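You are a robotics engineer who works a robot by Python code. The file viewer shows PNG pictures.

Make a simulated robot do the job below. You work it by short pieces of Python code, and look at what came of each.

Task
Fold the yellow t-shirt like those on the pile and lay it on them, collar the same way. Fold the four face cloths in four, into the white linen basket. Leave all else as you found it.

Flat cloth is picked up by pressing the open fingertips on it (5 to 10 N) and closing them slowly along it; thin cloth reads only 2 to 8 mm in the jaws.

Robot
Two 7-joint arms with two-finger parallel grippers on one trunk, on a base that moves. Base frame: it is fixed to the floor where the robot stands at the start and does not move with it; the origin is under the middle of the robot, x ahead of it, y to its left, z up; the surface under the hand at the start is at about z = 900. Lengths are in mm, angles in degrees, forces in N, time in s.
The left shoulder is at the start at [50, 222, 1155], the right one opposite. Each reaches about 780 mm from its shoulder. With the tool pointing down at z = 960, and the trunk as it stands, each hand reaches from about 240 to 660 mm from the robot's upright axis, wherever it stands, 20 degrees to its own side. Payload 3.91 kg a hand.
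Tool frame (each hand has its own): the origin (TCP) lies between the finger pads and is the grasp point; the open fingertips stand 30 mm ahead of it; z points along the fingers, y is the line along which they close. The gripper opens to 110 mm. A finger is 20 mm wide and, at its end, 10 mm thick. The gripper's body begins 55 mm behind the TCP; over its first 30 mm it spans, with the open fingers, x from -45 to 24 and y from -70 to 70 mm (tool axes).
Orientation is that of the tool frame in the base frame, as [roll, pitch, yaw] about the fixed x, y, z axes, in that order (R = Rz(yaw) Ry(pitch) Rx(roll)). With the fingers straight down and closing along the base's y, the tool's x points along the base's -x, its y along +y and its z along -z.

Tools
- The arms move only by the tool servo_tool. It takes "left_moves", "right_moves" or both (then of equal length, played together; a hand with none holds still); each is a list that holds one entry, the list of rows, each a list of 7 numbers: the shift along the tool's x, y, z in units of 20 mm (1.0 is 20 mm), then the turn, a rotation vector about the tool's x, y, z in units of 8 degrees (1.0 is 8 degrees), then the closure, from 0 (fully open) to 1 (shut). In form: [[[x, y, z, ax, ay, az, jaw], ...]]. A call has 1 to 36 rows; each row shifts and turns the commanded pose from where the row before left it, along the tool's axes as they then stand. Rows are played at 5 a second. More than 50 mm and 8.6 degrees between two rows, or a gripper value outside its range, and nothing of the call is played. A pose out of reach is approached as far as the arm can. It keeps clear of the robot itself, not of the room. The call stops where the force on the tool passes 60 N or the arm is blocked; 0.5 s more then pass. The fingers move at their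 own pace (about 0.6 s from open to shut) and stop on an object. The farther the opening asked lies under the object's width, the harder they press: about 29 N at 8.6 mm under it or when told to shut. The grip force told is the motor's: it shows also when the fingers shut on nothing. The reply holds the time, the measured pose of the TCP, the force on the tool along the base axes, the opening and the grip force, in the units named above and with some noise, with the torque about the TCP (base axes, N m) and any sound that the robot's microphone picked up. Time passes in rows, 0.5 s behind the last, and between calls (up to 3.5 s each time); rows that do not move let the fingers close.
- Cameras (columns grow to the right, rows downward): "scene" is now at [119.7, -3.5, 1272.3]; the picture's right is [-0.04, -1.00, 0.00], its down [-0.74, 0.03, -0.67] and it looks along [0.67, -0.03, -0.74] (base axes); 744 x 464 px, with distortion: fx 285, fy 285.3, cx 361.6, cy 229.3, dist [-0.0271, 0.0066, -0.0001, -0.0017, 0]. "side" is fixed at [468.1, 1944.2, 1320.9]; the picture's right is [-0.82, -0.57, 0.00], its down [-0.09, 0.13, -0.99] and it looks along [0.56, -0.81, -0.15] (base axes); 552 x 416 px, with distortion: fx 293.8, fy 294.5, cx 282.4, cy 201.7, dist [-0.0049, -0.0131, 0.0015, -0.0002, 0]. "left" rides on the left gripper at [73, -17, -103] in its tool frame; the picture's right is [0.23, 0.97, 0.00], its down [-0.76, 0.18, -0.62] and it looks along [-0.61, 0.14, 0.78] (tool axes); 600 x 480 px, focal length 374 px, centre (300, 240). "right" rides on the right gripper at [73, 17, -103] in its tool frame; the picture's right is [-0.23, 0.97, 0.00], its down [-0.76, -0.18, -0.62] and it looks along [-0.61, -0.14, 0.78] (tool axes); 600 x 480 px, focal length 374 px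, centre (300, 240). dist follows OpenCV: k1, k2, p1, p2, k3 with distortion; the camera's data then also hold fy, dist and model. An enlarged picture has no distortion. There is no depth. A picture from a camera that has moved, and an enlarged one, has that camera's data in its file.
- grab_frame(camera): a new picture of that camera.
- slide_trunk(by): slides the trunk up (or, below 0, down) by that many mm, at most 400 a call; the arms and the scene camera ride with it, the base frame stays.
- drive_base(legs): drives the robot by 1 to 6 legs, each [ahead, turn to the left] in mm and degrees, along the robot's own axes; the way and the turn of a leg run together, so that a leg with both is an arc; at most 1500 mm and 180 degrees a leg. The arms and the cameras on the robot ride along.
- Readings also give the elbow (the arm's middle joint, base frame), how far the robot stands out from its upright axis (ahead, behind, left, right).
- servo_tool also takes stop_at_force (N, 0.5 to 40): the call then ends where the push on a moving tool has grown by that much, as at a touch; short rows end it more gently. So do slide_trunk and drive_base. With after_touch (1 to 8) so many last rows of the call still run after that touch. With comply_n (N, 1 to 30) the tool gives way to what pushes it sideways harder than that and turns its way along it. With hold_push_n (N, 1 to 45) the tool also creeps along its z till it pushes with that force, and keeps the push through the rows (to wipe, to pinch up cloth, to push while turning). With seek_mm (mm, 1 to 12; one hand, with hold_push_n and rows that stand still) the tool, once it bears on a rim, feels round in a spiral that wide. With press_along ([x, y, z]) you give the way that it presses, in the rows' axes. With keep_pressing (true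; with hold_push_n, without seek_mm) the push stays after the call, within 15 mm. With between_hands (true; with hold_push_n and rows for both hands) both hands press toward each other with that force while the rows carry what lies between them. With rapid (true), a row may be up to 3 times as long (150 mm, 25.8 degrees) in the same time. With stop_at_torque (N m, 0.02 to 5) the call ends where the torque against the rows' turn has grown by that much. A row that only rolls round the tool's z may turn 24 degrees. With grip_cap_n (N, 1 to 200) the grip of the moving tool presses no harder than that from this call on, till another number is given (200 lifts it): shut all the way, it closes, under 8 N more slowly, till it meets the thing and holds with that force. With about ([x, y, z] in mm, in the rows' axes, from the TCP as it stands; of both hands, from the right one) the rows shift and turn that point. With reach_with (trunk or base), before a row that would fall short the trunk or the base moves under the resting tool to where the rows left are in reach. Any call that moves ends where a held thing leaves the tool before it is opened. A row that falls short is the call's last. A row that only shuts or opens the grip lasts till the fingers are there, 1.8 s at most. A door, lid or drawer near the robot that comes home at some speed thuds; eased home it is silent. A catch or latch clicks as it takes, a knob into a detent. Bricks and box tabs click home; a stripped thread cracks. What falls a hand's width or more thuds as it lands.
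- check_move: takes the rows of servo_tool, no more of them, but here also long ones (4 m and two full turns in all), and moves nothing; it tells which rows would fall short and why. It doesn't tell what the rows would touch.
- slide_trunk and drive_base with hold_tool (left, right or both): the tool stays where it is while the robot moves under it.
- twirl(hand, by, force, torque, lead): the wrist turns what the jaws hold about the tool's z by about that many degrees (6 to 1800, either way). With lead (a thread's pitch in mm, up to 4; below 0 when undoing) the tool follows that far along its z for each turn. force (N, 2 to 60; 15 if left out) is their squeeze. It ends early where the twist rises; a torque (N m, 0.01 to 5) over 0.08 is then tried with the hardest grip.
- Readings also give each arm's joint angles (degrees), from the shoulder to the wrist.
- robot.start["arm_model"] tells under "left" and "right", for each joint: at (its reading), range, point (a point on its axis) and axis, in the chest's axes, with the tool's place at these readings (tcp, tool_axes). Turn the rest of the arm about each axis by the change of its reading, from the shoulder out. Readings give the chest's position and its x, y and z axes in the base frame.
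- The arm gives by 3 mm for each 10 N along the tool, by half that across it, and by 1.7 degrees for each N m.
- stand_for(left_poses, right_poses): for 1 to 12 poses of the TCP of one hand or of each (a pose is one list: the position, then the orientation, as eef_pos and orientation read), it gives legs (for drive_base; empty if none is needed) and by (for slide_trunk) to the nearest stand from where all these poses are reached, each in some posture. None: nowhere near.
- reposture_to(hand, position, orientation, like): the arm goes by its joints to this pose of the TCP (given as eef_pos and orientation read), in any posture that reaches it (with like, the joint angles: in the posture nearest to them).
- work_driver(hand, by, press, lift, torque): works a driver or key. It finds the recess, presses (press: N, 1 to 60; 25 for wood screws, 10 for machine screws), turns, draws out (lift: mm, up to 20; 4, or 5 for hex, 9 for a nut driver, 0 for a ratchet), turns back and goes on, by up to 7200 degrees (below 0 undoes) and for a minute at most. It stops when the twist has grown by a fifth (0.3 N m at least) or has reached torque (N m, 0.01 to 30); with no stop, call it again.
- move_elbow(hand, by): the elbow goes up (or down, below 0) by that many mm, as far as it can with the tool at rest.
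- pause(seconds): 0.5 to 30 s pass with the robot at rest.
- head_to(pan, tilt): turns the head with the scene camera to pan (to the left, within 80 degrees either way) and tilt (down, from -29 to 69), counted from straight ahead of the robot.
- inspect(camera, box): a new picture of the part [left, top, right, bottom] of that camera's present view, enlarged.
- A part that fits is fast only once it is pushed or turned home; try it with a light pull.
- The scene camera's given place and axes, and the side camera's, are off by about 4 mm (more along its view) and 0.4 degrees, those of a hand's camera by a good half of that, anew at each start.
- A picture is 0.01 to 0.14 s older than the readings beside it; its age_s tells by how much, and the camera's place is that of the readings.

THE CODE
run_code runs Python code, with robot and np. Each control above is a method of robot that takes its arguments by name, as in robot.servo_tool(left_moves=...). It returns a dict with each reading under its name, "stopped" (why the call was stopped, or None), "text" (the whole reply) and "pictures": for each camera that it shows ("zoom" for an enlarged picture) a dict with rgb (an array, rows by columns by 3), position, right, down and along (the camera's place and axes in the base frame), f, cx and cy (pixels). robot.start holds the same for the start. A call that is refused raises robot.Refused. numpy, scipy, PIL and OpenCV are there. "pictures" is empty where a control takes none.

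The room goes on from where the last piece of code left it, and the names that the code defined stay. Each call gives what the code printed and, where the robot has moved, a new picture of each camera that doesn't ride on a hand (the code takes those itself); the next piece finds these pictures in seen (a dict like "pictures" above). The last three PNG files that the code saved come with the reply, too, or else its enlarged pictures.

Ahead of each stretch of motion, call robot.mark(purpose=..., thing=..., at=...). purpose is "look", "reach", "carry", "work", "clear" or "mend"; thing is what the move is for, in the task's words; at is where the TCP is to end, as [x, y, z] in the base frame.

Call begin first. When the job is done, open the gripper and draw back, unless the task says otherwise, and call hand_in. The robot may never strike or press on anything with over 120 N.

Request:
begin()

```text
The code runs in /workdir/runs/start0.
time_s: 0.0
left_eef_pos: [394.1, 88.4, 1092.4]
left_orientation: [-179.9, 0.0, -179.9]
left_ft_force: [0.0, 0.0, 0.0]
left_ft_torque: [0.0, 0.0, 0.0]
left_finger_gap: 110.0
left_finger_force: 0.1
left_joint angles: [107.6, 31.0, -86.7, 104.4, 107.9, -98.0, 75.2]
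left_elbow: [303.0, 358.0, 1236.0]
right_eef_pos: [373.5, -278.2, 1139.1]
right_orientation: [-179.9, 0.0, -180.0]
right_ft_force: [0.0, 0.0, 0.0]
right_ft_torque: [0.0, 0.0, 0.0]
right_finger_gap: 110.0
right_finger_force: 0.1
right_joint angles: [-21.2, 129.7, 37.0, 109.3, -52.4, 86.5, -141.9]
right_elbow: [137.0, -444.0, 1335.1]
trunk travel left (down, up): [-397.0, 86.0]
robot x, y, heading: [0.3, -2.1, 0.3]
stands out: [440.0, 290.0, 420.0, 520.0]
chest position: [0.0, 0.0, 1154.6]
chest axes: [[1.0, 0.0, 0.0], [0.0, 1.0, 0.0], [0.0, 0.0, 1.0]]
head pan, tilt: [-2.6, 47.8]
at 0 s; pictures: scene, side
```

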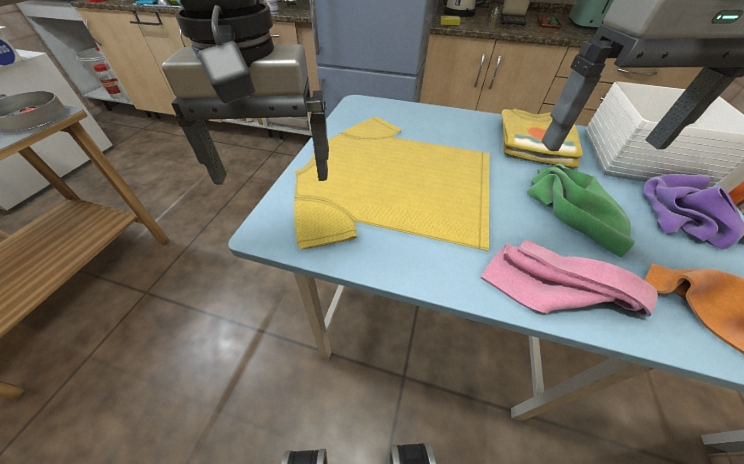

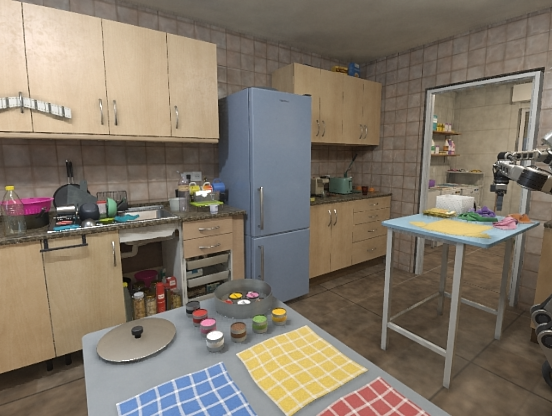

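```python
import numpy as np, cv2, json
from PIL import Image
print(robot.start.keys())
for k,v in robot.start.items():
    if k not in ('pictures','text'): print(k, v)
p=robot.start['pictures']['scene']
print({k:v for k,v in p.items() if k!='rgb'})
r=robot.inspect(camera='scene', box=[470,80,650,200])
print(r['text'])
r=robot.inspect(camera='scene', box=[270,90,510,270])
r=robot.inspect(camera='scene', box=[470,130,744,370])
```

```text
dict_keys(['stopped', 'text', 'time_s', 'left_eef_pos', 'left_orientation', 'left_ft_force', 'left_ft_torque', 'left_finger_gap', 'left_finger_force', 'left_joint angles', 'left_elbow', 'right_eef_pos', 'right_orientation', 'right_ft_force', 'right_ft_torque', 'right_finger_gap', 'right_finger_force', 'right_joint angles', 'right_elbow', 'trunk travel left (down, up)', 'robot x, y, heading', 'stands out', 'chest position', 'chest axes', 'head pan, tilt', 'pictures', 'arm_model'])
stopped None
time_s 0.0
left_eef_pos [394.1, 88.4, 1092.4]
left_orientation [-179.9, 0.0, -179.9]
left_ft_force [0.0, 0.0, 0.0]
left_ft_torque [0.0, 0.0, 0.0]
left_finger_gap 110.0
left_finger_force 0.1
left_joint angles [107.6, 31.0, -86.7, 104.4, 107.9, -98.0, 75.2]
left_elbow [303.0, 358.0, 1236.0]
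right_eef_pos [373.5, -278.2, 1139.1]
right_orientation [-179.9, 0.0, -180.0]
right_ft_force [0.0, 0.0, 0.0]
right_ft_torque [0.0, 0.0, 0.0]
right_finger_gap 110.0
right_finger_force 0.1
right_joint angles [-21.2, 129.7, 37.0, 109.3, -52.4, 86.5, -141.9]
right_elbow [137.0, -444.0, 1335.1]
trunk travel left (down, up) [-397.0, 86.0]
robot x, y, heading [0.3, -2.1, 0.3]
stands out [440.0, 290.0, 420.0, 520.0]
chest position [0.0, 0.0, 1154.6]
chest axes [[1.0, 0.0, 0.0], [0.0, 1.0, 0.0], [0.0, 0.0, 1.0]]
head pan, tilt [-2.6, 47.8]
arm_model {'left': {'at': [107.62, 31.01, -86.7, 104.41, 107.88, -97.97, 75.22], 'range': [[-66.0, 170.0], [-23.0, 147.0], [-147.0, 147.0], [2.0, 144.0], [-164.0, 164.0], [-115.0, 115.0], [-172.0, 172.0]], 'point': [[50.0, 157.8, 0.0], [50.0, 222.2, 0.0], [122.9, 268.2, 23.2], [302.6, 358.5, 81.4], [344.2, 276.0, 100.4], [394.1, 88.6, 127.7], [394.1, 88.5, 72.7]], 'axis': [[0.0, -1.0, 0.0], [-0.3027, 0.0, 0.9531], [-0.8169, -0.5152, -0.2594], [0.3305, -0.0494, -0.9425], [-0.2547, 0.9569, -0.1395], [-0.9664, -0.2571, 0.0003], [0.0001, 0.0009, 1.0]], 'slides': [False, False, False, False, False, False, False], 'tcp': [394.1, 88.4, -62.3], 'tool_axes': [[-1.0, -0.002, 0.0001], [-0.002, 1.0, -0.0009], [-0.0001, -0.0009, -1.0]]}, 'right': {'at': [-21.19, 129.7, 36.97, 109.25, -52.44, 86.48, -141.91], 'range': [[-66.0, 170.0], [-23.0, 147.0], [-147.0, 147.0], [2.0, 144.0], [-164.0, 164.0], [-115.0, 115.0], [-172.0, 172.0]], 'point': [[50.0, -157.8, 0.0], [50.0, -222.2, 0.0], [70.6, -290.9, 53.2], [137.0, -443.5, 180.1], [219.7, -398.7, 186.6], [373.4, -278.0, 174.5], [373.4, -278.1, 119.5]], 'axis': [[0.0, -1.0, 0.0], [-0.9324, 0.0, 0.3615], [0.2309, -0.7694, 0.5956], [-0.3385, 0.5104, 0.7905], [0.785, 0.6164, -0.0618], [-0.6176, 0.7865, -0.0011], [0.0004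, -0.0011, -1.0]], 'slides': [False, False, False, False, False, False, False], 'tcp': [373.5, -278.2, -15.5], 'tool_axes': [[-1.0, -0.0008, -0.0004], [-0.0008, 1.0, -0.0011], [0.0004, -0.0011, -1.0]]}}
{'position': array([ 119.7,   -3.5, 1272.3]), 'right': array([-0.045, -0.999,  0.   ]), 'down': array([-0.7398,  0.0333, -0.672 ]), 'along': array([ 0.6713, -0.0302, -0.7406]), 'f': 285.0, 'cx': 361.6, 'cy': 229.3, 'fy': 285.3, 'dist': array([-0.0271,  0.0066, -0.0001, -0.0017,  0.    ]), 'model': 'radial', 'age_s': 0.093}
3.72 times; it has an f, cx and cy of its own
at 0 s; pictures: 002_zoom.png, 003_zoom.png, 004_zoom.png
```

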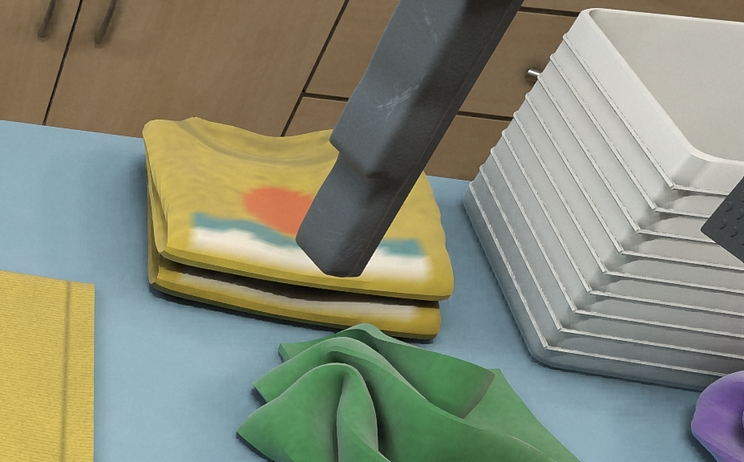

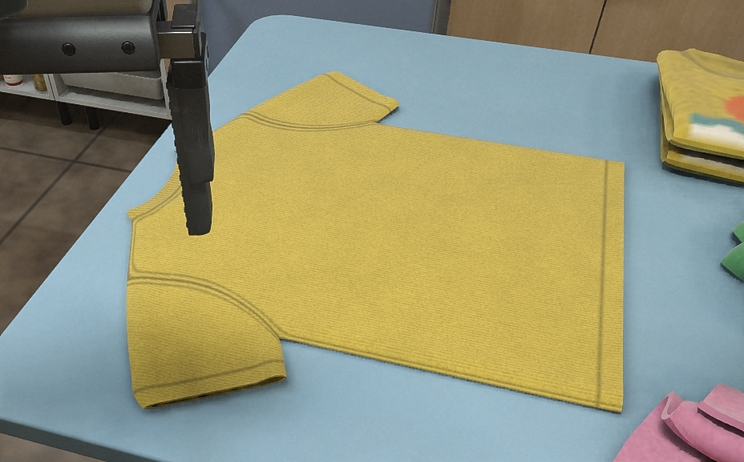

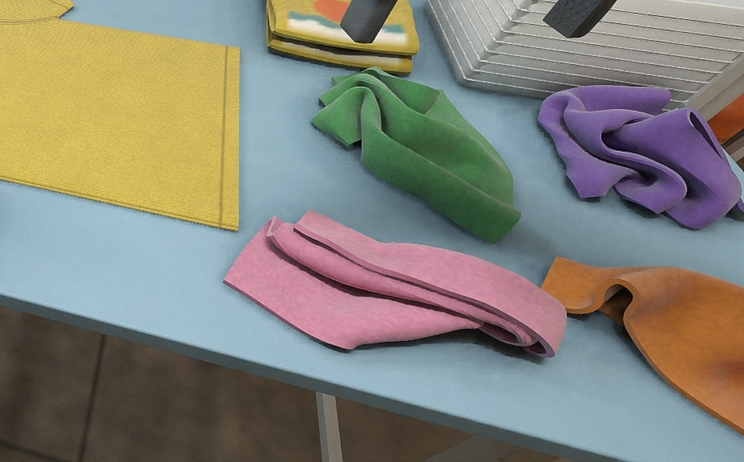

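```python
from scipy.spatial.transform import Rotation as Rot
def cam(p):
    R=np.array([p['right'],p['down'],p['along']],float)
    K=np.array([[p['f'],0,p['cx']],[0,p.get('fy',p['f']),p['cy']],[0,0,1]],float)
    d=np.array(p['dist'],float) if p.get('dist') is not None else np.zeros(5)
    return np.array(p['position'],float),R,K,d
def proj(p,P):
    C,R,K,d=cam(p); P=np.atleast_2d(np.array(P,float))
    X=(P-C)@R.T
    x=X[:,0]/X[:,2]; y=X[:,1]/X[:,2]
    r2=x*x+y*y
    rad=1+d[0]*r2+d[1]*r2**2+d[4]*r2**3
    xd=x*rad+2*d[2]*x*y+d[3]*(r2+2*x*x); yd=y*rad+d[2]*(r2+2*y*y)+2*d[3]*x*y
    uv=np.stack([K[0,0]*xd+K[0,2],K[1,1]*yd+K[1,2]],1)
    uv[(X[:,2]<=1)|(r2>4.5)]=-1e4
    return uv
def ray(p,uv):
    C,R,K,d=cam(p)
    n=cv2.undistortPointsIter(np.array(uv,float).reshape(-1,1,2),K,d,None,None,(3,50,1e-9)).reshape(-1,2)
    D=np.c_[n,np.ones(len(n))]@R
    return C,D/np.linalg.norm(D,axis=1)[:,None]
def unp(p,uv,z=900):
    C,D=ray(p,uv)
    t=(z-C[2])/D[:,2]
    return np.round(C+D*t[:,None],1)
def tri(obs):
    A=np.zeros((3,3));b=np.zeros(3);L=[]
    for p,uv in obs:
        C,D=ray(p,[uv]);D=D[0];M=np.eye(3)-np.outer(D,D);A+=M;b+=M@C;L.append((C,M))
    X=np.linalg.solve(A,b)
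    return np.round(X,1),[round(float(np.linalg.norm(M@(X-C))),1) for C,M in L]
def top(p,xr,yr,z=900,s=1.0,grid=50,name=None):
    xs=np.arange(xr[1],xr[0],-1/s); ys=np.arange(yr[1],yr[0],-1/s)
    Y,X=np.meshgrid(ys,xs)
    uv=proj(p,np.c_[X.ravel(),Y.ravel(),np.full(X.size,z)]).astype(np.float32)
    im=cv2.remap(np.ascontiguousarray(p['rgb']),uv[:,0].reshape(X.shape),uv[:,1].reshape(X.shape),cv2.INTER_CUBIC)
    if grid:
        ov=im.copy()
        for x in range(int(np.ceil(xr[0]/grid))*grid,int(xr[1])+1,grid):
            r=int(round((xr[1]-x)*s)); cv2.line(ov,(0,r),(im.shape[1],r),(0,0,0),1)
        for y in range(int(np.ceil(yr[0]/grid))*grid,int(yr[1])+1,grid):
            c=int(round((yr[1]-y)*s)); cv2.line(ov,(c,0),(c,im.shape[0]),(0,0,0),1)
        im=cv2.addWeighted(im,0.75,ov,0.25,0)
        for x in range(int(np.ceil(xr[0]/grid))*grid,int(xr[1])+1,grid):
            r=int(round((xr[1]-x)*s)); cv2.putText(im,str(x),(2,r-2),0,0.38,(255,0,0),1,cv2.LINE_AA)
        for y in range(int(np.ceil(yr[0]/grid))*grid,int(yr[1])+1,grid):
            c=int(round((yr[1]-y)*s)); cv2.putText(im,str(y),(c+1,11),0,0.38,(255,0,0),1,cv2.LINE_AA)
    if name: Image.fromarray(im).save(name)
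    return im
def grab(c):
    r=robot.grab_frame(camera=c); return r['pictures'][c]
def zoom(c,box):
    return robot.inspect(camera=c,box=[int(b) for b in box])['pictures']['zoom']
def save(p,name): Image.fromarray(p['rgb']).save(name)
S0=grab('scene'); L0=grab('left'); R0=grab('right')
top(S0,(200,1000),(-900,400),s=1.0,name='top.png')
save(L0,'l.png'); save(R0,'r.png')
```

```text
at 0 s; pictures: top.png, l.png, r.png
```

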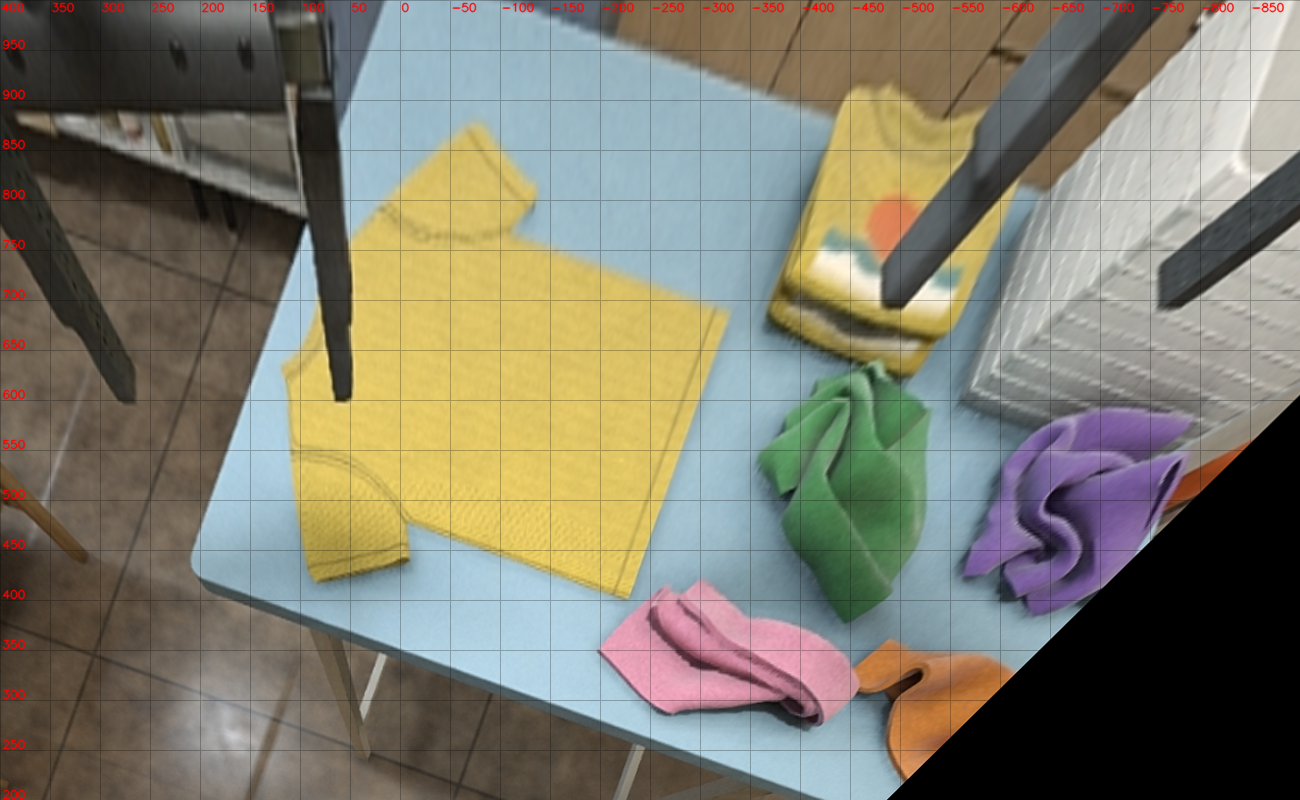

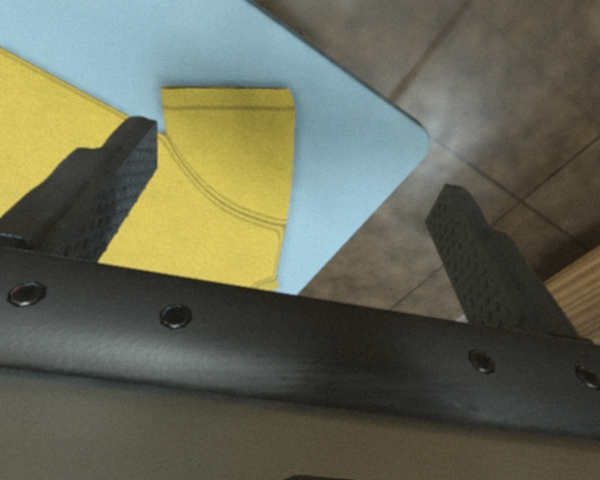

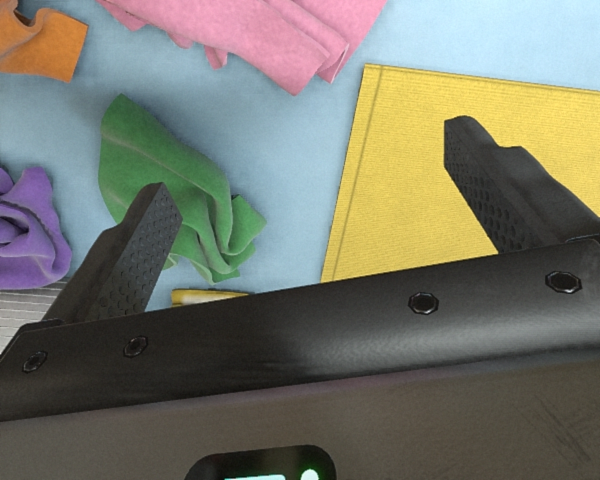

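```python
print(tri([(S0,(489,249)),(R0,(365,64))]))
print(tri([(S0,(357,237)),(L0,(161,88))]), tri([(S0,(300,249)),(L0,(292,89))]))
robot.mark(purpose='look',thing='table with face cloths and basket',at=[373.5,-278.2,1139.1])
r=robot.head_to(pan=-45,tilt=45)
S1=grab('scene')
top(S1,(-100,1000),(-1200,100),s=1.0,name='top.png')
z=zoom('side',[380,170,552,300]); save(z,'sidez.png')
```

```text
(array([ 391.5, -224.3,  910.8]), [3.5, 3.5])
(array([425.5,  -8.4, 915.1]), [1.6, 1.6]) (array([404. ,  83.6, 916. ]), [2.1, 2.1])
at 1 s; pictures: scene, side, top.png, sidez.png
```

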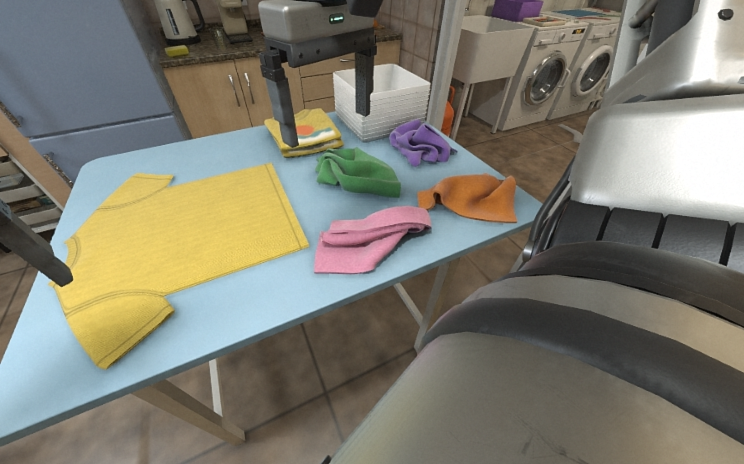

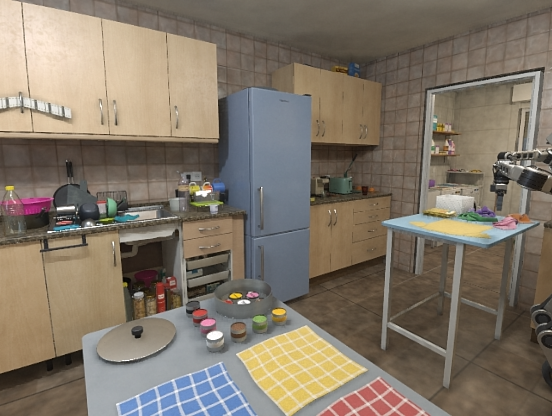

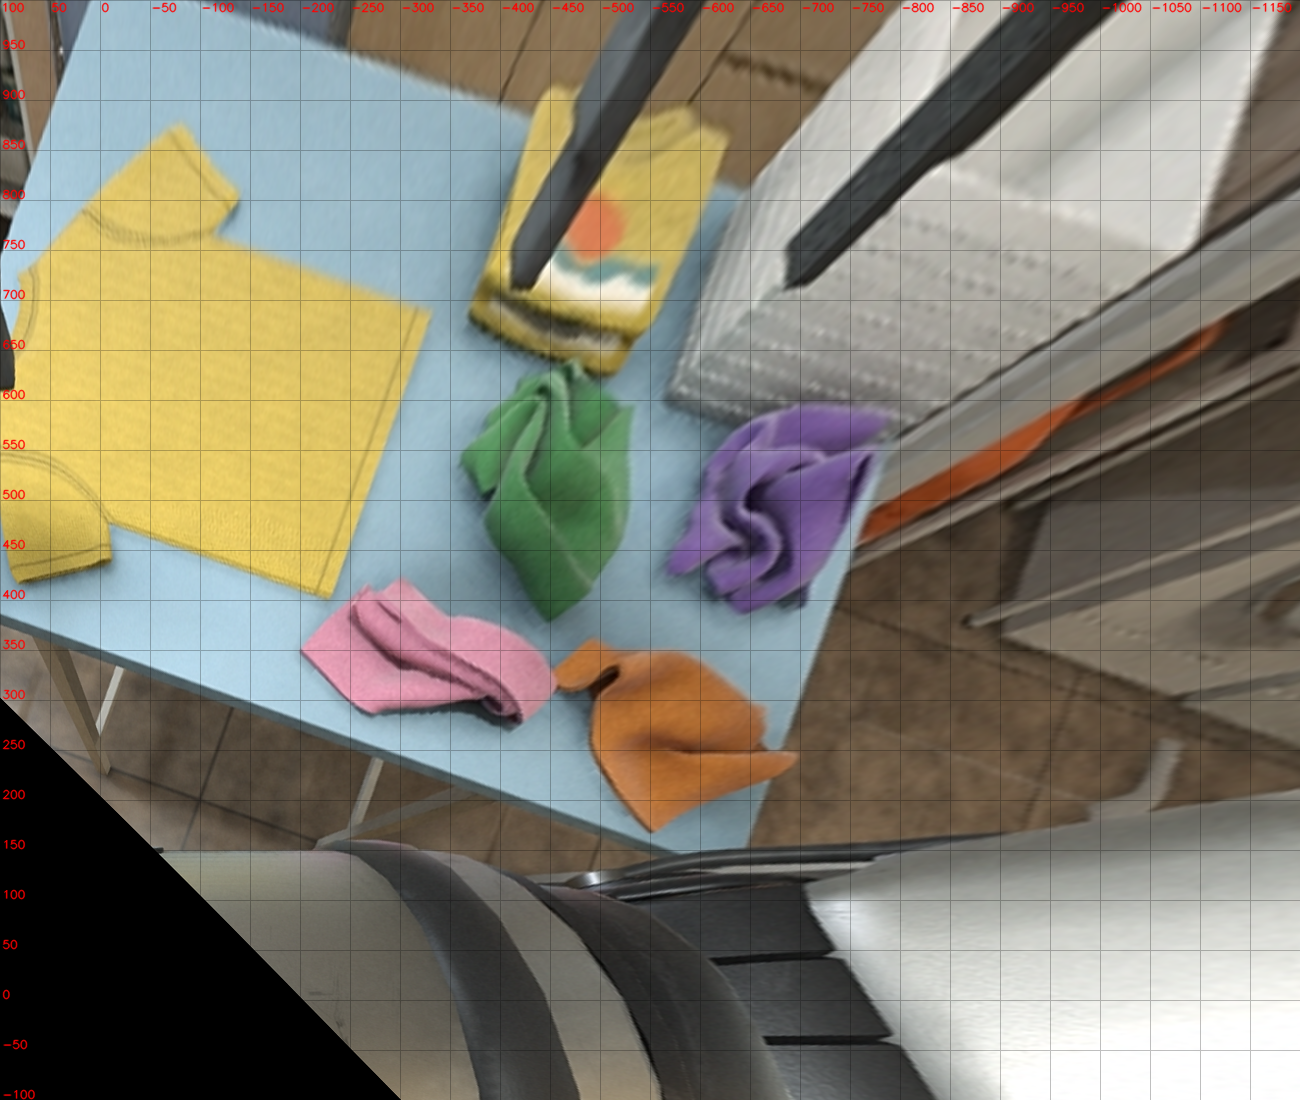

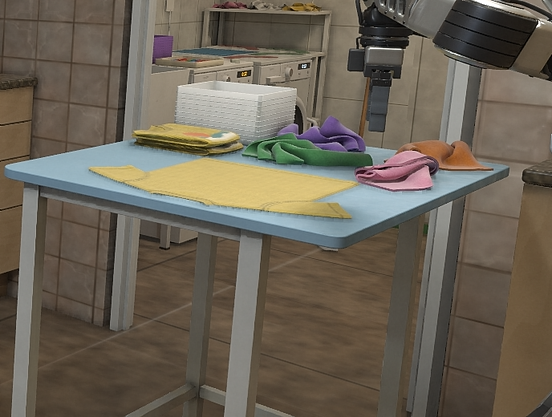

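```python
z1=zoom('scene',[250,95,360,170]); save(z1,'a.png')
z2=zoom('side',[415,200,465,225]); save(z2,'b.png')
z3=zoom('scene',[300,50,470,170]); save(z3,'c.png')
```

```text
at 1 s; pictures: a.png, b.png, c.png
```

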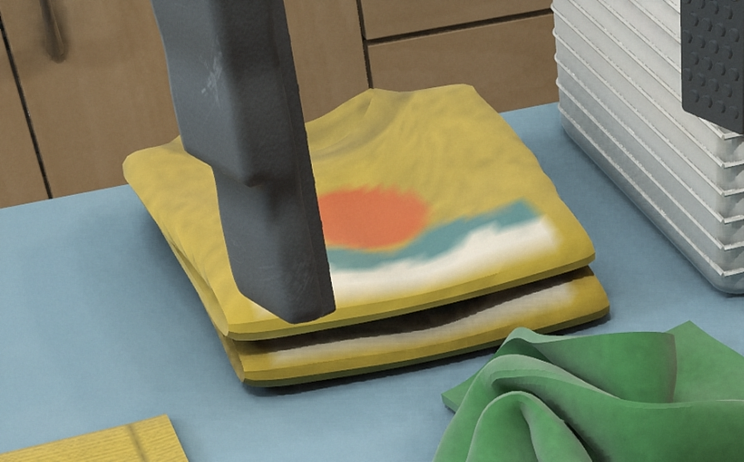

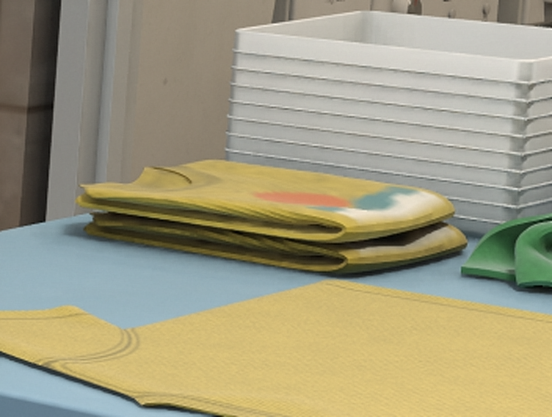

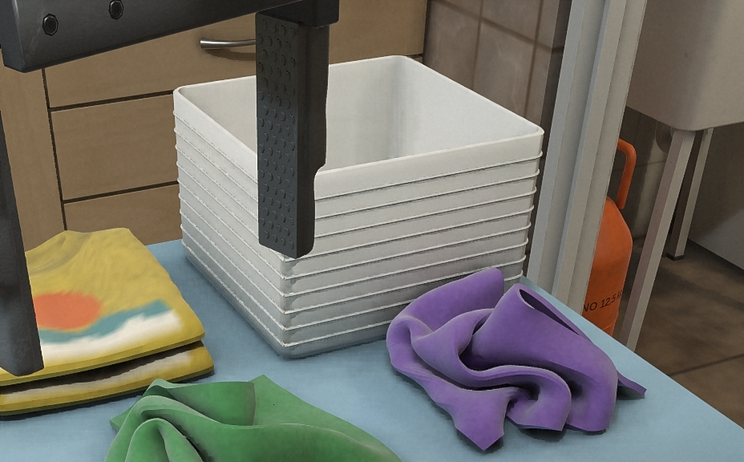

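```python
SD=grab('side')
z=zoom('side',[370,200,552,416]); save(z,'a.png')
# table edge
e=unp(S0,[(250,254),(400,291),(600,347),(720,381)],900); print(e)
d=e[0]-e[-1]; print(np.degrees(np.arctan2(d[0],d[1])))
TH=np.radians(-19.0)
U=np.array([np.cos(TH),np.sin(TH),0]); V=np.array([-np.sin(TH),np.cos(TH),0]); Z=np.array([0,0,1.])
RT=np.array([U,V,Z]).T   # table->base
def B(p): return np.array(p,float)@RT.T
def T(p): return np.round(np.array(p,float)@RT,1)
def unt(p,uv,z=900): return T(unp(p,uv,z))
def topt(p,ur,vr,z=900,s=1.0,grid=50,name=None,marks=None):
    q=dict(p)
    for k in ('position','right','down','along'): q[k]=np.array(p[k],float)@RT
    im=top(q,ur,vr,z,s,grid,None)
    if marks is not None:
        for m in marks:
            cv2.drawMarker(im,(int(round((vr[1]-m[1])*s)),int(round((ur[1]-m[0])*s))),(255,0,0),cv2.MARKER_CROSS,12,1)
    if name: Image.fromarray(im).save(name)
    return im
print('edge',unt(S0,[(250,254),(400,291),(600,347),(720,381)],900))
print('feet',unt(S0,[(326,358),(517,418)],0), unt(S1,[(238,443),(420,352)],0))
print('wheels',unt(S0,[(305,451),(412,445)],150),unp(S0,[(283,455),(325,449),(392,446),(432,444)],150))
topt(S1,(250,1050),(-650,450),z=905,s=1.1,name='top.png')
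z=zoom('scene',[130,240,480,464]); save(z,'b.png')
```

```text
[[ 410.8  166.5  900. ]
 [ 331.8  -69.9  900. ]
 [ 236.2 -320.6  900. ]
 [ 188.8 -444.1  900. ]]
19.98009277866771
edge [[ 334.2  291.2  900. ]
 [ 336.5   41.9  900. ]
 [ 327.7 -226.2  900. ]
 [ 323.1 -358.4  900. ]]
feet [[ 463.6  297.5    0. ]
 [ 458.7 -481.8    0. ]] [[ 465.8  305.7    0. ]
 [ 453.7 -478.7    0. ]]
wheels [[138.8 227.4 150. ]
 [248.6 -92.9 150. ]] [[ 198.1  237.6  150. ]
 [ 207.7  107.2  150. ]
 [ 205.4 -104.9  150. ]
 [ 204.  -233.1  150. ]]
at 1 s; pictures: a.png, top.png, b.png
```

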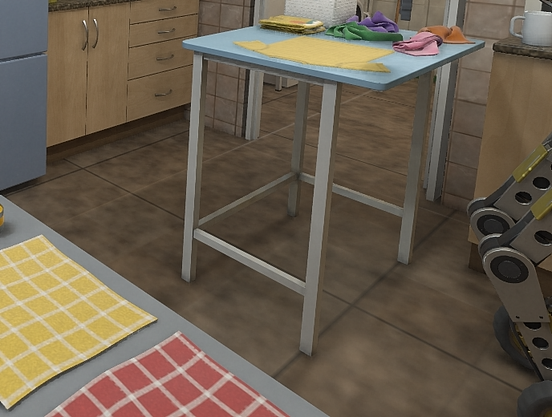

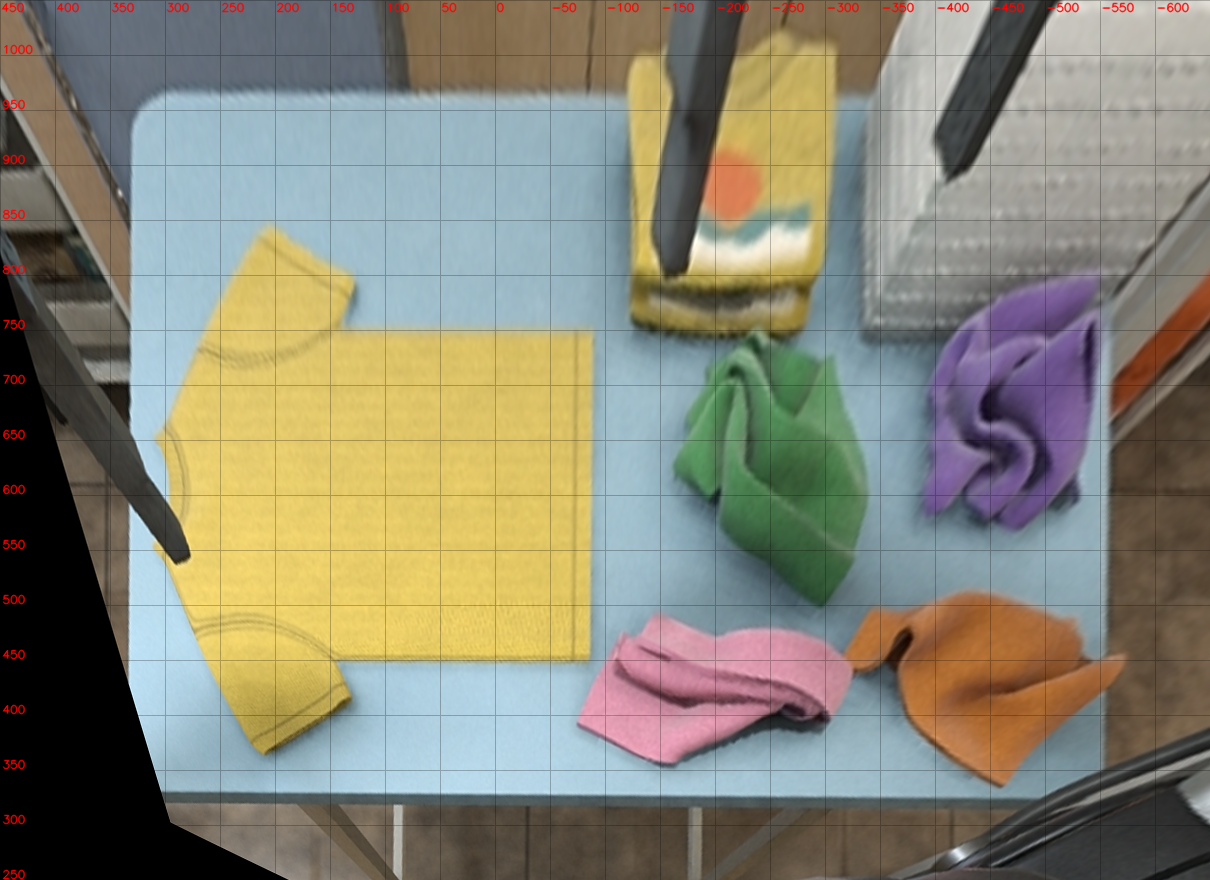

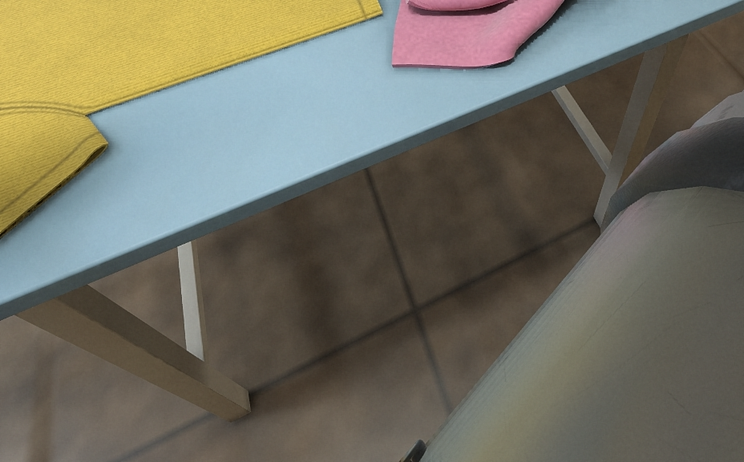

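```python
from scipy.optimize import least_squares
from scipy.interpolate import CubicSpline, PchipInterpolator
from scipy.spatial.transform import Slerp
AM=robot.start['arm_model']
def fk(h,q):
    m=AM[h]; R=np.eye(3); t=np.zeros(3); pts=[]
    for i in range(7):
        a=np.array(m['axis'][i]);a=a/np.linalg.norm(a); p=np.array(m['point'][i])
        pts.append(R@p+t)
        Ri=Rot.from_rotvec(a*np.radians(q[i]-m['at'][i])).as_matrix()
        t=t+R@(p-Ri@p); R=R@Ri
    return R@np.array(m['tcp'])+t, R@np.array(m['tool_axes']).T, np.array(pts)
R0m=np.array([[-1,0,0],[0,1,0],[0,0,-1.]])
def ori(yaw=0,lu=0,lv=0):
    # table frame; yaw about the vertical, then fingers lean towards +u by lu, towards +v by lv (deg)
    return Rot.from_rotvec(np.radians([lv,-lu,0])).as_matrix()@Rot.from_euler('z',yaw,degrees=True).as_matrix()@R0m
def ik(h,p,R,stand,q0,zc=1154.6):
    Rb=Rot.from_euler('z',stand[2],degrees=True).as_matrix()
    pc=Rb.T@(np.array(p,float)-np.array([stand[0],stand[1],zc])); Rc=Rb.T@R
    rg=np.array(AM[h]['range']); lo=rg[:,0]+3; hi=rg[:,1]-3
    q0=np.clip(np.array(q0,float),lo+.1,hi-.1)
    def f(q):
        a,b,_=fk(h,q)
        return np.r_[a-pc,np.degrees(Rot.from_matrix(b@Rc.T).as_rotvec())*3,(q-q0)*0.02]
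    s=least_squares(f,q0,bounds=(lo,hi),max_nfev=60)
    return s.x,np.linalg.norm(s.fun[:3]),np.linalg.norm(s.fun[3:6])/3
ST={}
def upd(r):
    for k,v in r.items():
        if k not in('pictures',): ST[k]=v
    return r
upd(robot.start); upd(r)
def pose(h):
    return np.array(ST[h+'_eef_pos'],float)@RT, RT.T@Rot.from_euler('xyz',ST[h+'_orientation'],degrees=True).as_matrix()
def tip(h):
    p,R=pose(h); return np.round(p+30*R[:,2],1)
def tcp(tp,R): return np.array(tp,float)-30*R[:,2]
for stand in [(60,10,0),(100,17,0)]:
    print(stand)
    for h,seq in (('left',[((402,190,905),20),((527,190,1020),-10),((640,190,935),-45)]),('right',[((463,-50,905),20),((527,-30,965),-10),((572,-30,935),-45)])):
        q=ST[h+'_joint angles']
        for tp,l in seq:
            R=ori(0,l); q,e,a=ik(h,tcp(tp,R),R,stand,q); print(h,tp,l,np.round(q),round(e,1),round(a,1))
for stand in [(170,17,0)]:
    print(stand)
    for h,seq in (('left',[((800,185,905),15),((675,190,1020),30),((560,190,935),45)]),('right',[((738,-50,905),0),((675,-30,965),20),((630,-30,935),45)])):
        q=ST[h+'_joint angles']
        for tp,l in seq:
            R=ori(0,l); q,e,a=ik(h,tcp(tp,R),R,stand,q); print(h,tp,l,np.round(q),round(e,1),round(a,1))
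print(unp(SD,[(525,315)],500))
```

```text
(60, 10, 0)
left (402, 190, 905) 20 [  95.   56. -106.  141.   63.  -80.   88.] 4.3 1.4
left (527, 190, 1020) -10 [  99.   36.  -88.   83.  104. -105.   50.] 0.0 0.0
left (640, 190, 935) -45 [  90.   -0. -124.    8.  129. -112.    8.] 52.9 17.8
right (463, -50, 905) 20 [ -63.  144.   55.  129. -107.   51.  -84.] 39.2 11.1
right (527, -30, 965) -10 [ -63.  144.   63.  105.  -64.   59. -121.] 64.5 20.8
right (572, -30, 935) -45 [ -63.  144.   53.   93.  -39.   61. -136.] 123.9 41.1
(100, 17, 0)
left (402, 190, 905) 20 [ 109.   47. -120.  141.   72.  -73.   96.] 22.3 7.7
left (527, 190, 1020) -10 [ 109.   39. -101.   95.  113.  -96.   55.] 0.0 0.0
left (640, 190, 935) -45 [  92.    0. -144.   15.  150. -112.   10.] 31.2 12.3
right (463, -50, 905) 20 [ -63.  144.   55.  135. -110.   55.  -78.] 32.7 9.7
right (527, -30, 965) -10 [ -63.  144.   64.  109.  -64.   62. -117.] 50.5 16.8
right (572, -30, 935) -45 [ -63.  144.   53.   96.  -38.   64. -135.] 106.7 36.3
(170, 17, 0)
left (800, 185, 905) 15 [  91.   23. -100.   60.   86.  -70.   39.] 0.0 0.0
left (675, 190, 1020) 30 [103.  48. -95. 114.  72. -79.  69.] 0.0 0.0
left (560, 190, 935) 45 [ 106.   46. -122.  141.   39.  -78.  107.] 22.5 5.1
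right (738, -50, 905) 0 [ -63.  144.   51.   99.  -73.   42. -127.] 94.1 23.8
right (675, -30, 965) 20 [ -63.  144.   62.  112.  -95.   51. -103.] 49.5 14.2
right (630, -30, 935) 45 [ -63.  144.   53.  131. -136.   54.  -70.] 48.6 13.9
[[220.7  45.5 500. ]]
at 1 s; pictures: none, as the robot has not moved
```

```python
rng=np.random.default_rng(0)
def iks(h,p,R,stand,zc=1154.6,n=12):
    rg=np.array(AM[h]['range']); out=[]
    for i in range(n):
        q,e,a=ik(h,p,R,stand,rng.uniform(rg[:,0],rg[:,1]),zc)
        if e<1 and a<.5: out.append(np.round(q))
    return out
R=ori(0,0)
for q in iks('right',tcp((463,-50,905),R),R,(100,17,0),n=25): print(q, np.round(fk('right',q)[2][3]))
QL=np.array([107.6,31,-86.7,104.4,107.9,-98,75.2])
for stand in [(100,17,0),(140,17,0),(175,17,0)]:
  for zc in (1155,1230):
    print(stand,zc)
    for h,tp in (('left',(402,190,905)),('left',(640,190,935)),('left',(800,185,905)),('left',(560,190,935))):
        ok=[]
        for l in range(-45,46,15):
            R=ori(0,l); q,e,a=ik(h,tcp(tp,R),R,stand,QL,zc)
            if e<1.5: ok.append(l)
        print('  ',h,tp,ok)
```

```text
[ 133.    4. -144.  114.  129.  -38.   68.] [ 279. -231.  191.]
[ 78.  29. -83. 114. -99.  95. -96.] [ 315. -349.  -54.]
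[ 110.   24. -118.  114.  -80.   66.  -96.] [ 315. -327.   87.]
[  65.   26.  -69.  114.   73. -107.   81.] [ 303. -336. -110.]
[  60.   24.  -63.  114.   69. -112.   80.] [ 296. -327. -132.]
[  70.   28.  -74.  114.   76. -103.   83.] [ 307. -345.  -88.]
[  64.   26.  -67.  114.   72. -109.   81.] [ 301. -336. -114.]
[  60.   24.  -63.  114.   69. -112.   80.] [ 296. -327. -132.]
[  60.   24.  -63.  114.   69. -112.   80.] [ 296. -327. -132.]
[ 79.  29. -84. 114. -99.  95. -96.] [ 315. -349.  -50.]
(100, 17, 0) 1155
   left (402, 190, 905) [-45, -30, -15, 0]
   left (640, 190, 935) [-15, 0, 15, 30, 45]
   left (800, 185, 905) [30, 45]
   left (560, 190, 935) [-45, -30, -15, 0, 15, 30, 45]
(100, 17, 0) 1230
   left (402, 190, 905) [-45, -30, -15, 0]
   left (640, 190, 935) [-15, 0, 15, 30, 45]
   left (800, 185, 905) [30, 45]
   left (560, 190, 935) [-45, -30, -15, 0, 15, 30, 45]
(140, 17, 0) 1155
   left (402, 190, 905) [-45, -30, -15]
   left (640, 190, 935) [-30, -15, 0, 15, 30, 45]
   left (800, 185, 905) [15, 30, 45]
   left (560, 190, 935) [-45, -30, -15, 0, 15, 30]
(140, 17, 0) 1230
   left (402, 190, 905) [-45, -30, -15, 0]
   left (640, 190, 935) [-30, -15, 0, 15, 30, 45]
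   left (800, 185, 905) [15, 30, 45]
   left (560, 190, 935) [-45, -30, -15, 0, 15, 30, 45]
(175, 17, 0) 1155
   left (402, 190, 905) [-45, -30, -15]
   left (640, 190, 935) [-30, -15, 0, 15, 30, 45]
   left (800, 185, 905) [0, 15, 30, 45]
   left (560, 190, 935) [-45, -30, -15, 0, 15, 30]
(175, 17, 0) 1230
   left (402, 190, 905) [-45, -30, -15]
   left (640, 190, 935) [-30, -15, 0, 15, 30, 45]
   left (800, 185, 905) [0, 15, 30, 45]
   left (560, 190, 935) [-45, -30, -15, 0, 15, 30, 45]
at 1 s; pictures: none, as the robot has not moved
```

```python
def show(r=None):
    if r is not None:
        upd(r)
        if r.get('stopped'): print('STOPPED',r['stopped'])
    for h in ('left','right'):
        p,R=pose(h)
        print(h,'tip',tip(h),'z',np.round(R[:,2],2),'y',np.round(R[:,1],2),'gap',ST[h+'_finger_gap'],'F',T(ST[h+'_ft_force']),'q',np.round(ST[h+'_joint angles']).astype(int))
    print('stand',stand_now(),'chest z',ST['chest position'][2],'t',ST['time_s'])
def stand_now():
    x,y,a=ST['robot x, y, heading']; p=T([x,y,0]); return (float(p[0]),float(p[1]),round(a-np.degrees(TH),1))
def mark(purpose,thing,at): robot.mark(purpose=purpose,thing=thing,at=[float(round(x,1)) for x in B(at)])
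mark('reach','yellow t-shirt',(524,110,1160))
r=robot.drive_base(legs=[[130,-19.3]]); show(r)
r=robot.slide_trunk(by=65); show(r)
r=robot.head_to(pan=3,tilt=54); upd(r)
print(r['text'])
S2=grab('scene')
topt(S2,(300,1000),(-350,400),z=905,s=1.4,name='top.png')
```

```text
left tip [ 522.2  108.2 1062.7] z [-0.  0. -1.] y [-0.  1.  0.] gap 110.0 F [-0.7  0.7  1. ] q [108  31 -87 104 108 -98  75]
right tip [ 500.4 -258.5 1108.6] z [-0. -0. -1.] y [ 0.  1. -0.] gap 110.0 F [ 0.5 -1.6 -0.6] q [ -21  130   37  109  -52   86 -142]
stand (127.8, 22.3, np.float64(-0.1)) chest z 1154.6 t 3.2
left tip [ 522.6  108.5 1127.1] z [-0.  0. -1.] y [0. 1. 0.] gap 110.0 F [-0.5  0.2 -0.2] q [107  31 -86 104 108 -98  75]
right tip [ 500.8 -258.6 1173. ] z [-0. -0. -1.] y [ 0.  1. -0.] gap 110.0 F [ 1.3 -1.4 -0.1] q [ -21  130   37  109  -53   86 -142]
stand (128.2, 22.4, np.float64(-0.2)) chest z 1219.7 t 4.6
time_s: 6.2
left_eef_pos: [529.3, -67.6, 1157.7]
left_orientation: [-179.9, 0.0, 160.9]
left_ft_force: [-0.4, 0.2, -0.4]
left_ft_torque: [0.1, -0.09, 0.02]
left_finger_gap: 110.0
left_finger_force: 0.1
left_joint angles: [107.5, 31.0, -86.5, 104.4, 107.8, -98.2, 75.2]
left_elbow: [531.0, 217.0, 1301.0]
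right_eef_pos: [389.2, -407.4, 1203.8]
right_orientation: [-179.9, 0.0, 160.9]
right_ft_force: [0.9, -1.5, 0.1]
right_ft_torque: [0.14, 0.07, 0.0]
right_finger_gap: 110.0
right_finger_force: 0.1
right_joint angles: [-21.3, 129.6, 37.1, 109.3, -52.6, 86.6, -141.8]
right_elbow: [112.0, -486.0, 1399.0]
trunk travel left (down, up): [-462.0, 21.0]
robot x, y, heading: [128.5, -20.6, -19.2]
stands out: [440.0, 290.0, 420.0, 520.0]
chest position: [127.9, -21.9, 1219.6]
chest axes: [[0.9446, -0.3282, 0.0], [0.3282, 0.9446, 0.0], [0.0, 0.0, 1.0]]
head pan, tilt: [3.1, 53.9]
at 6 s; pictures: scene, side, top.png
```

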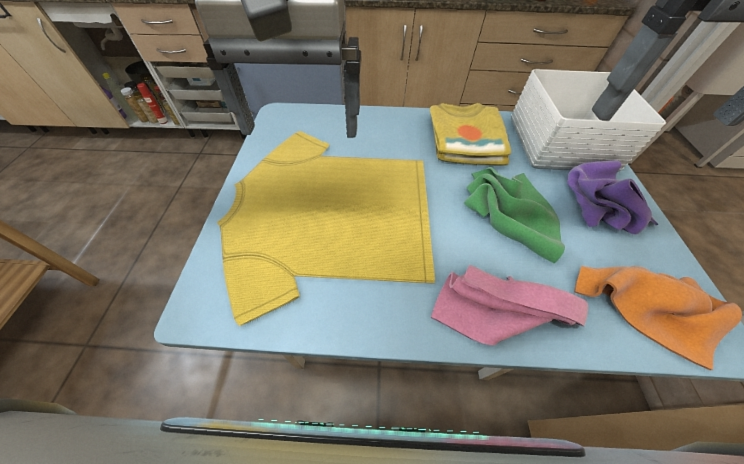

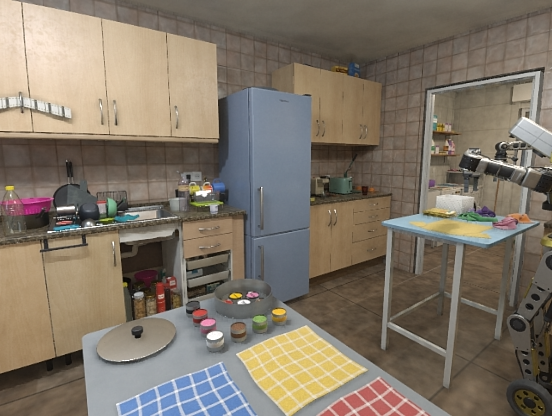

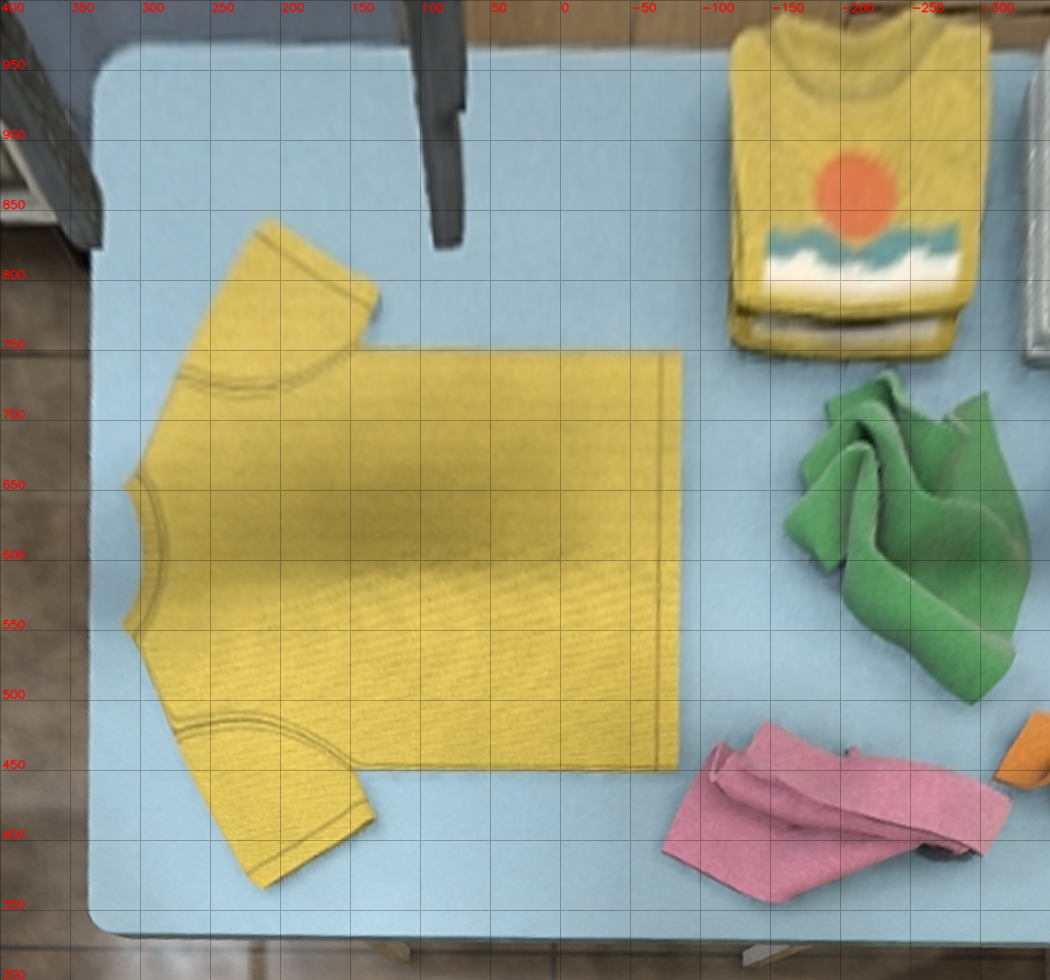

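```python
zp=zoom('scene',[415,90,535,175]); save(zp,'a.png')
zs=zoom('side',[450,150,552,416]); save(zs,'b.png')
def rows_from(h,path,start=None):
    # path: list of (tcp pos, R, gap) in the table frame
    p,R=start if start is not None else pose(h); out=[]
    for q,Q,g in path:
        d=R.T@(np.array(q)-p); w=np.degrees(Rot.from_matrix(R.T@Q).as_rotvec())
        out.append([*map(float,np.round(d/20,4)),*map(float,np.round(w/8,4)),float(np.clip(round(1-g/110,4),0,1))]); p,R=np.array(q),Q
    return out
def curve(keys,n,ease=True):
    # keys: list of (tip pos, R, gap[, t]); smooth path through them in n rows; returns tcp poses
    P=np.array([k[0] for k in keys],float); Rs=Rot.from_matrix([k[1] for k in keys]); G=np.array([k[2] for k in keys],float)
    if len(keys[0])>3: t=np.array([k[3] for k in keys],float)
    else:
        d=np.linalg.norm(np.diff(P,axis=0),axis=1); a=np.degrees((Rs[:-1].inv()*Rs[1:]).magnitude())
        t=np.r_[0,np.cumsum(np.maximum(np.maximum(d,a*4),1))]
    t=(t-t[0])/(t[-1]-t[0])
    s=np.arange(1,n+1)/n
    if ease: s=0.5*s+0.5*(3*s**2-2*s**3)
    s=np.clip(s,0,1)
    Pp=PchipInterpolator(t,P)(s); Rr=Slerp(t,Rs)(s).as_matrix(); Gg=np.interp(s,t,G)
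    return [(Pp[i]-30*Rr[i][:,2],Rr[i],Gg[i]) for i in range(n)]
GAP={'left':110.,'right':110.}
def here(h,t=None):
    p,R=pose(h); k=(p+30*R[:,2],R,GAP[h])
    return k if t is None else k+(t,)
def okrows(rows):
    a=np.array(rows); return np.linalg.norm(a[:,:3],axis=1).max()*20,np.linalg.norm(a[:,3:6],axis=1).max()*8
def plan(L=None,R=None,n=None,vmax=38,wmax=7.5,ease=True,tail=0):
    ks={h:k for h,k in (('left',L),('right',R)) if k is not None}
    ks={h:[here(h,0 if len(k[0])>3 else None)]+list(k) for h,k in ks.items()}
    for m in ([n] if n else range(2,80)):
        ps={h:curve(k,m,ease) for h,k in ks.items()}
        rs={h:rows_from(h,p+[p[-1]]*tail) for h,p in ps.items()}
        if n or all(okrows(r)[0]<=vmax and okrows(r)[1]<=wmax for r in rs.values()): break
    return rs
def chk(rs):
    r=robot.check_move(**{h+'_moves':[v] for h,v in rs.items()}); print(len(next(iter(rs.values()))),'rows:',r['text']); return r
def run(rs,quiet=False,**kw):
    n=len(next(iter(rs.values())))
    for i in range(0,n,36):
        r=robot.servo_tool(**{h+'_moves':[v[i:i+36]] for h,v in rs.items()},**kw); upd(r)
        for h,v in rs.items(): GAP[h]=110*(1-v[i:i+36][-1][6])
        if r.get('stopped'): break
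    if not quiet: show(r)
    return r
rs=plan(L=[((410,185,990),ori(),50),((402,190,925),ori(),44)]); chk(rs)
rs=plan(R=[((470,-70,1000),ori(),50),((463,-52,925),ori(),44)]); chk(rs)
```

```text
9 rows: every row is in reach
11 rows: right hand would fall short: row 8, 9, 10, 11 (row 8: joint 1, 2 at its end (1 is at the shoulder); short by 18.0 mm and 0.0 degrees; another posture of the arm reaches the last pose; with reach_with the robot looks for a place from which the rows are in reach)
at 6 s; pictures: scene, side, a.png, b.png
```

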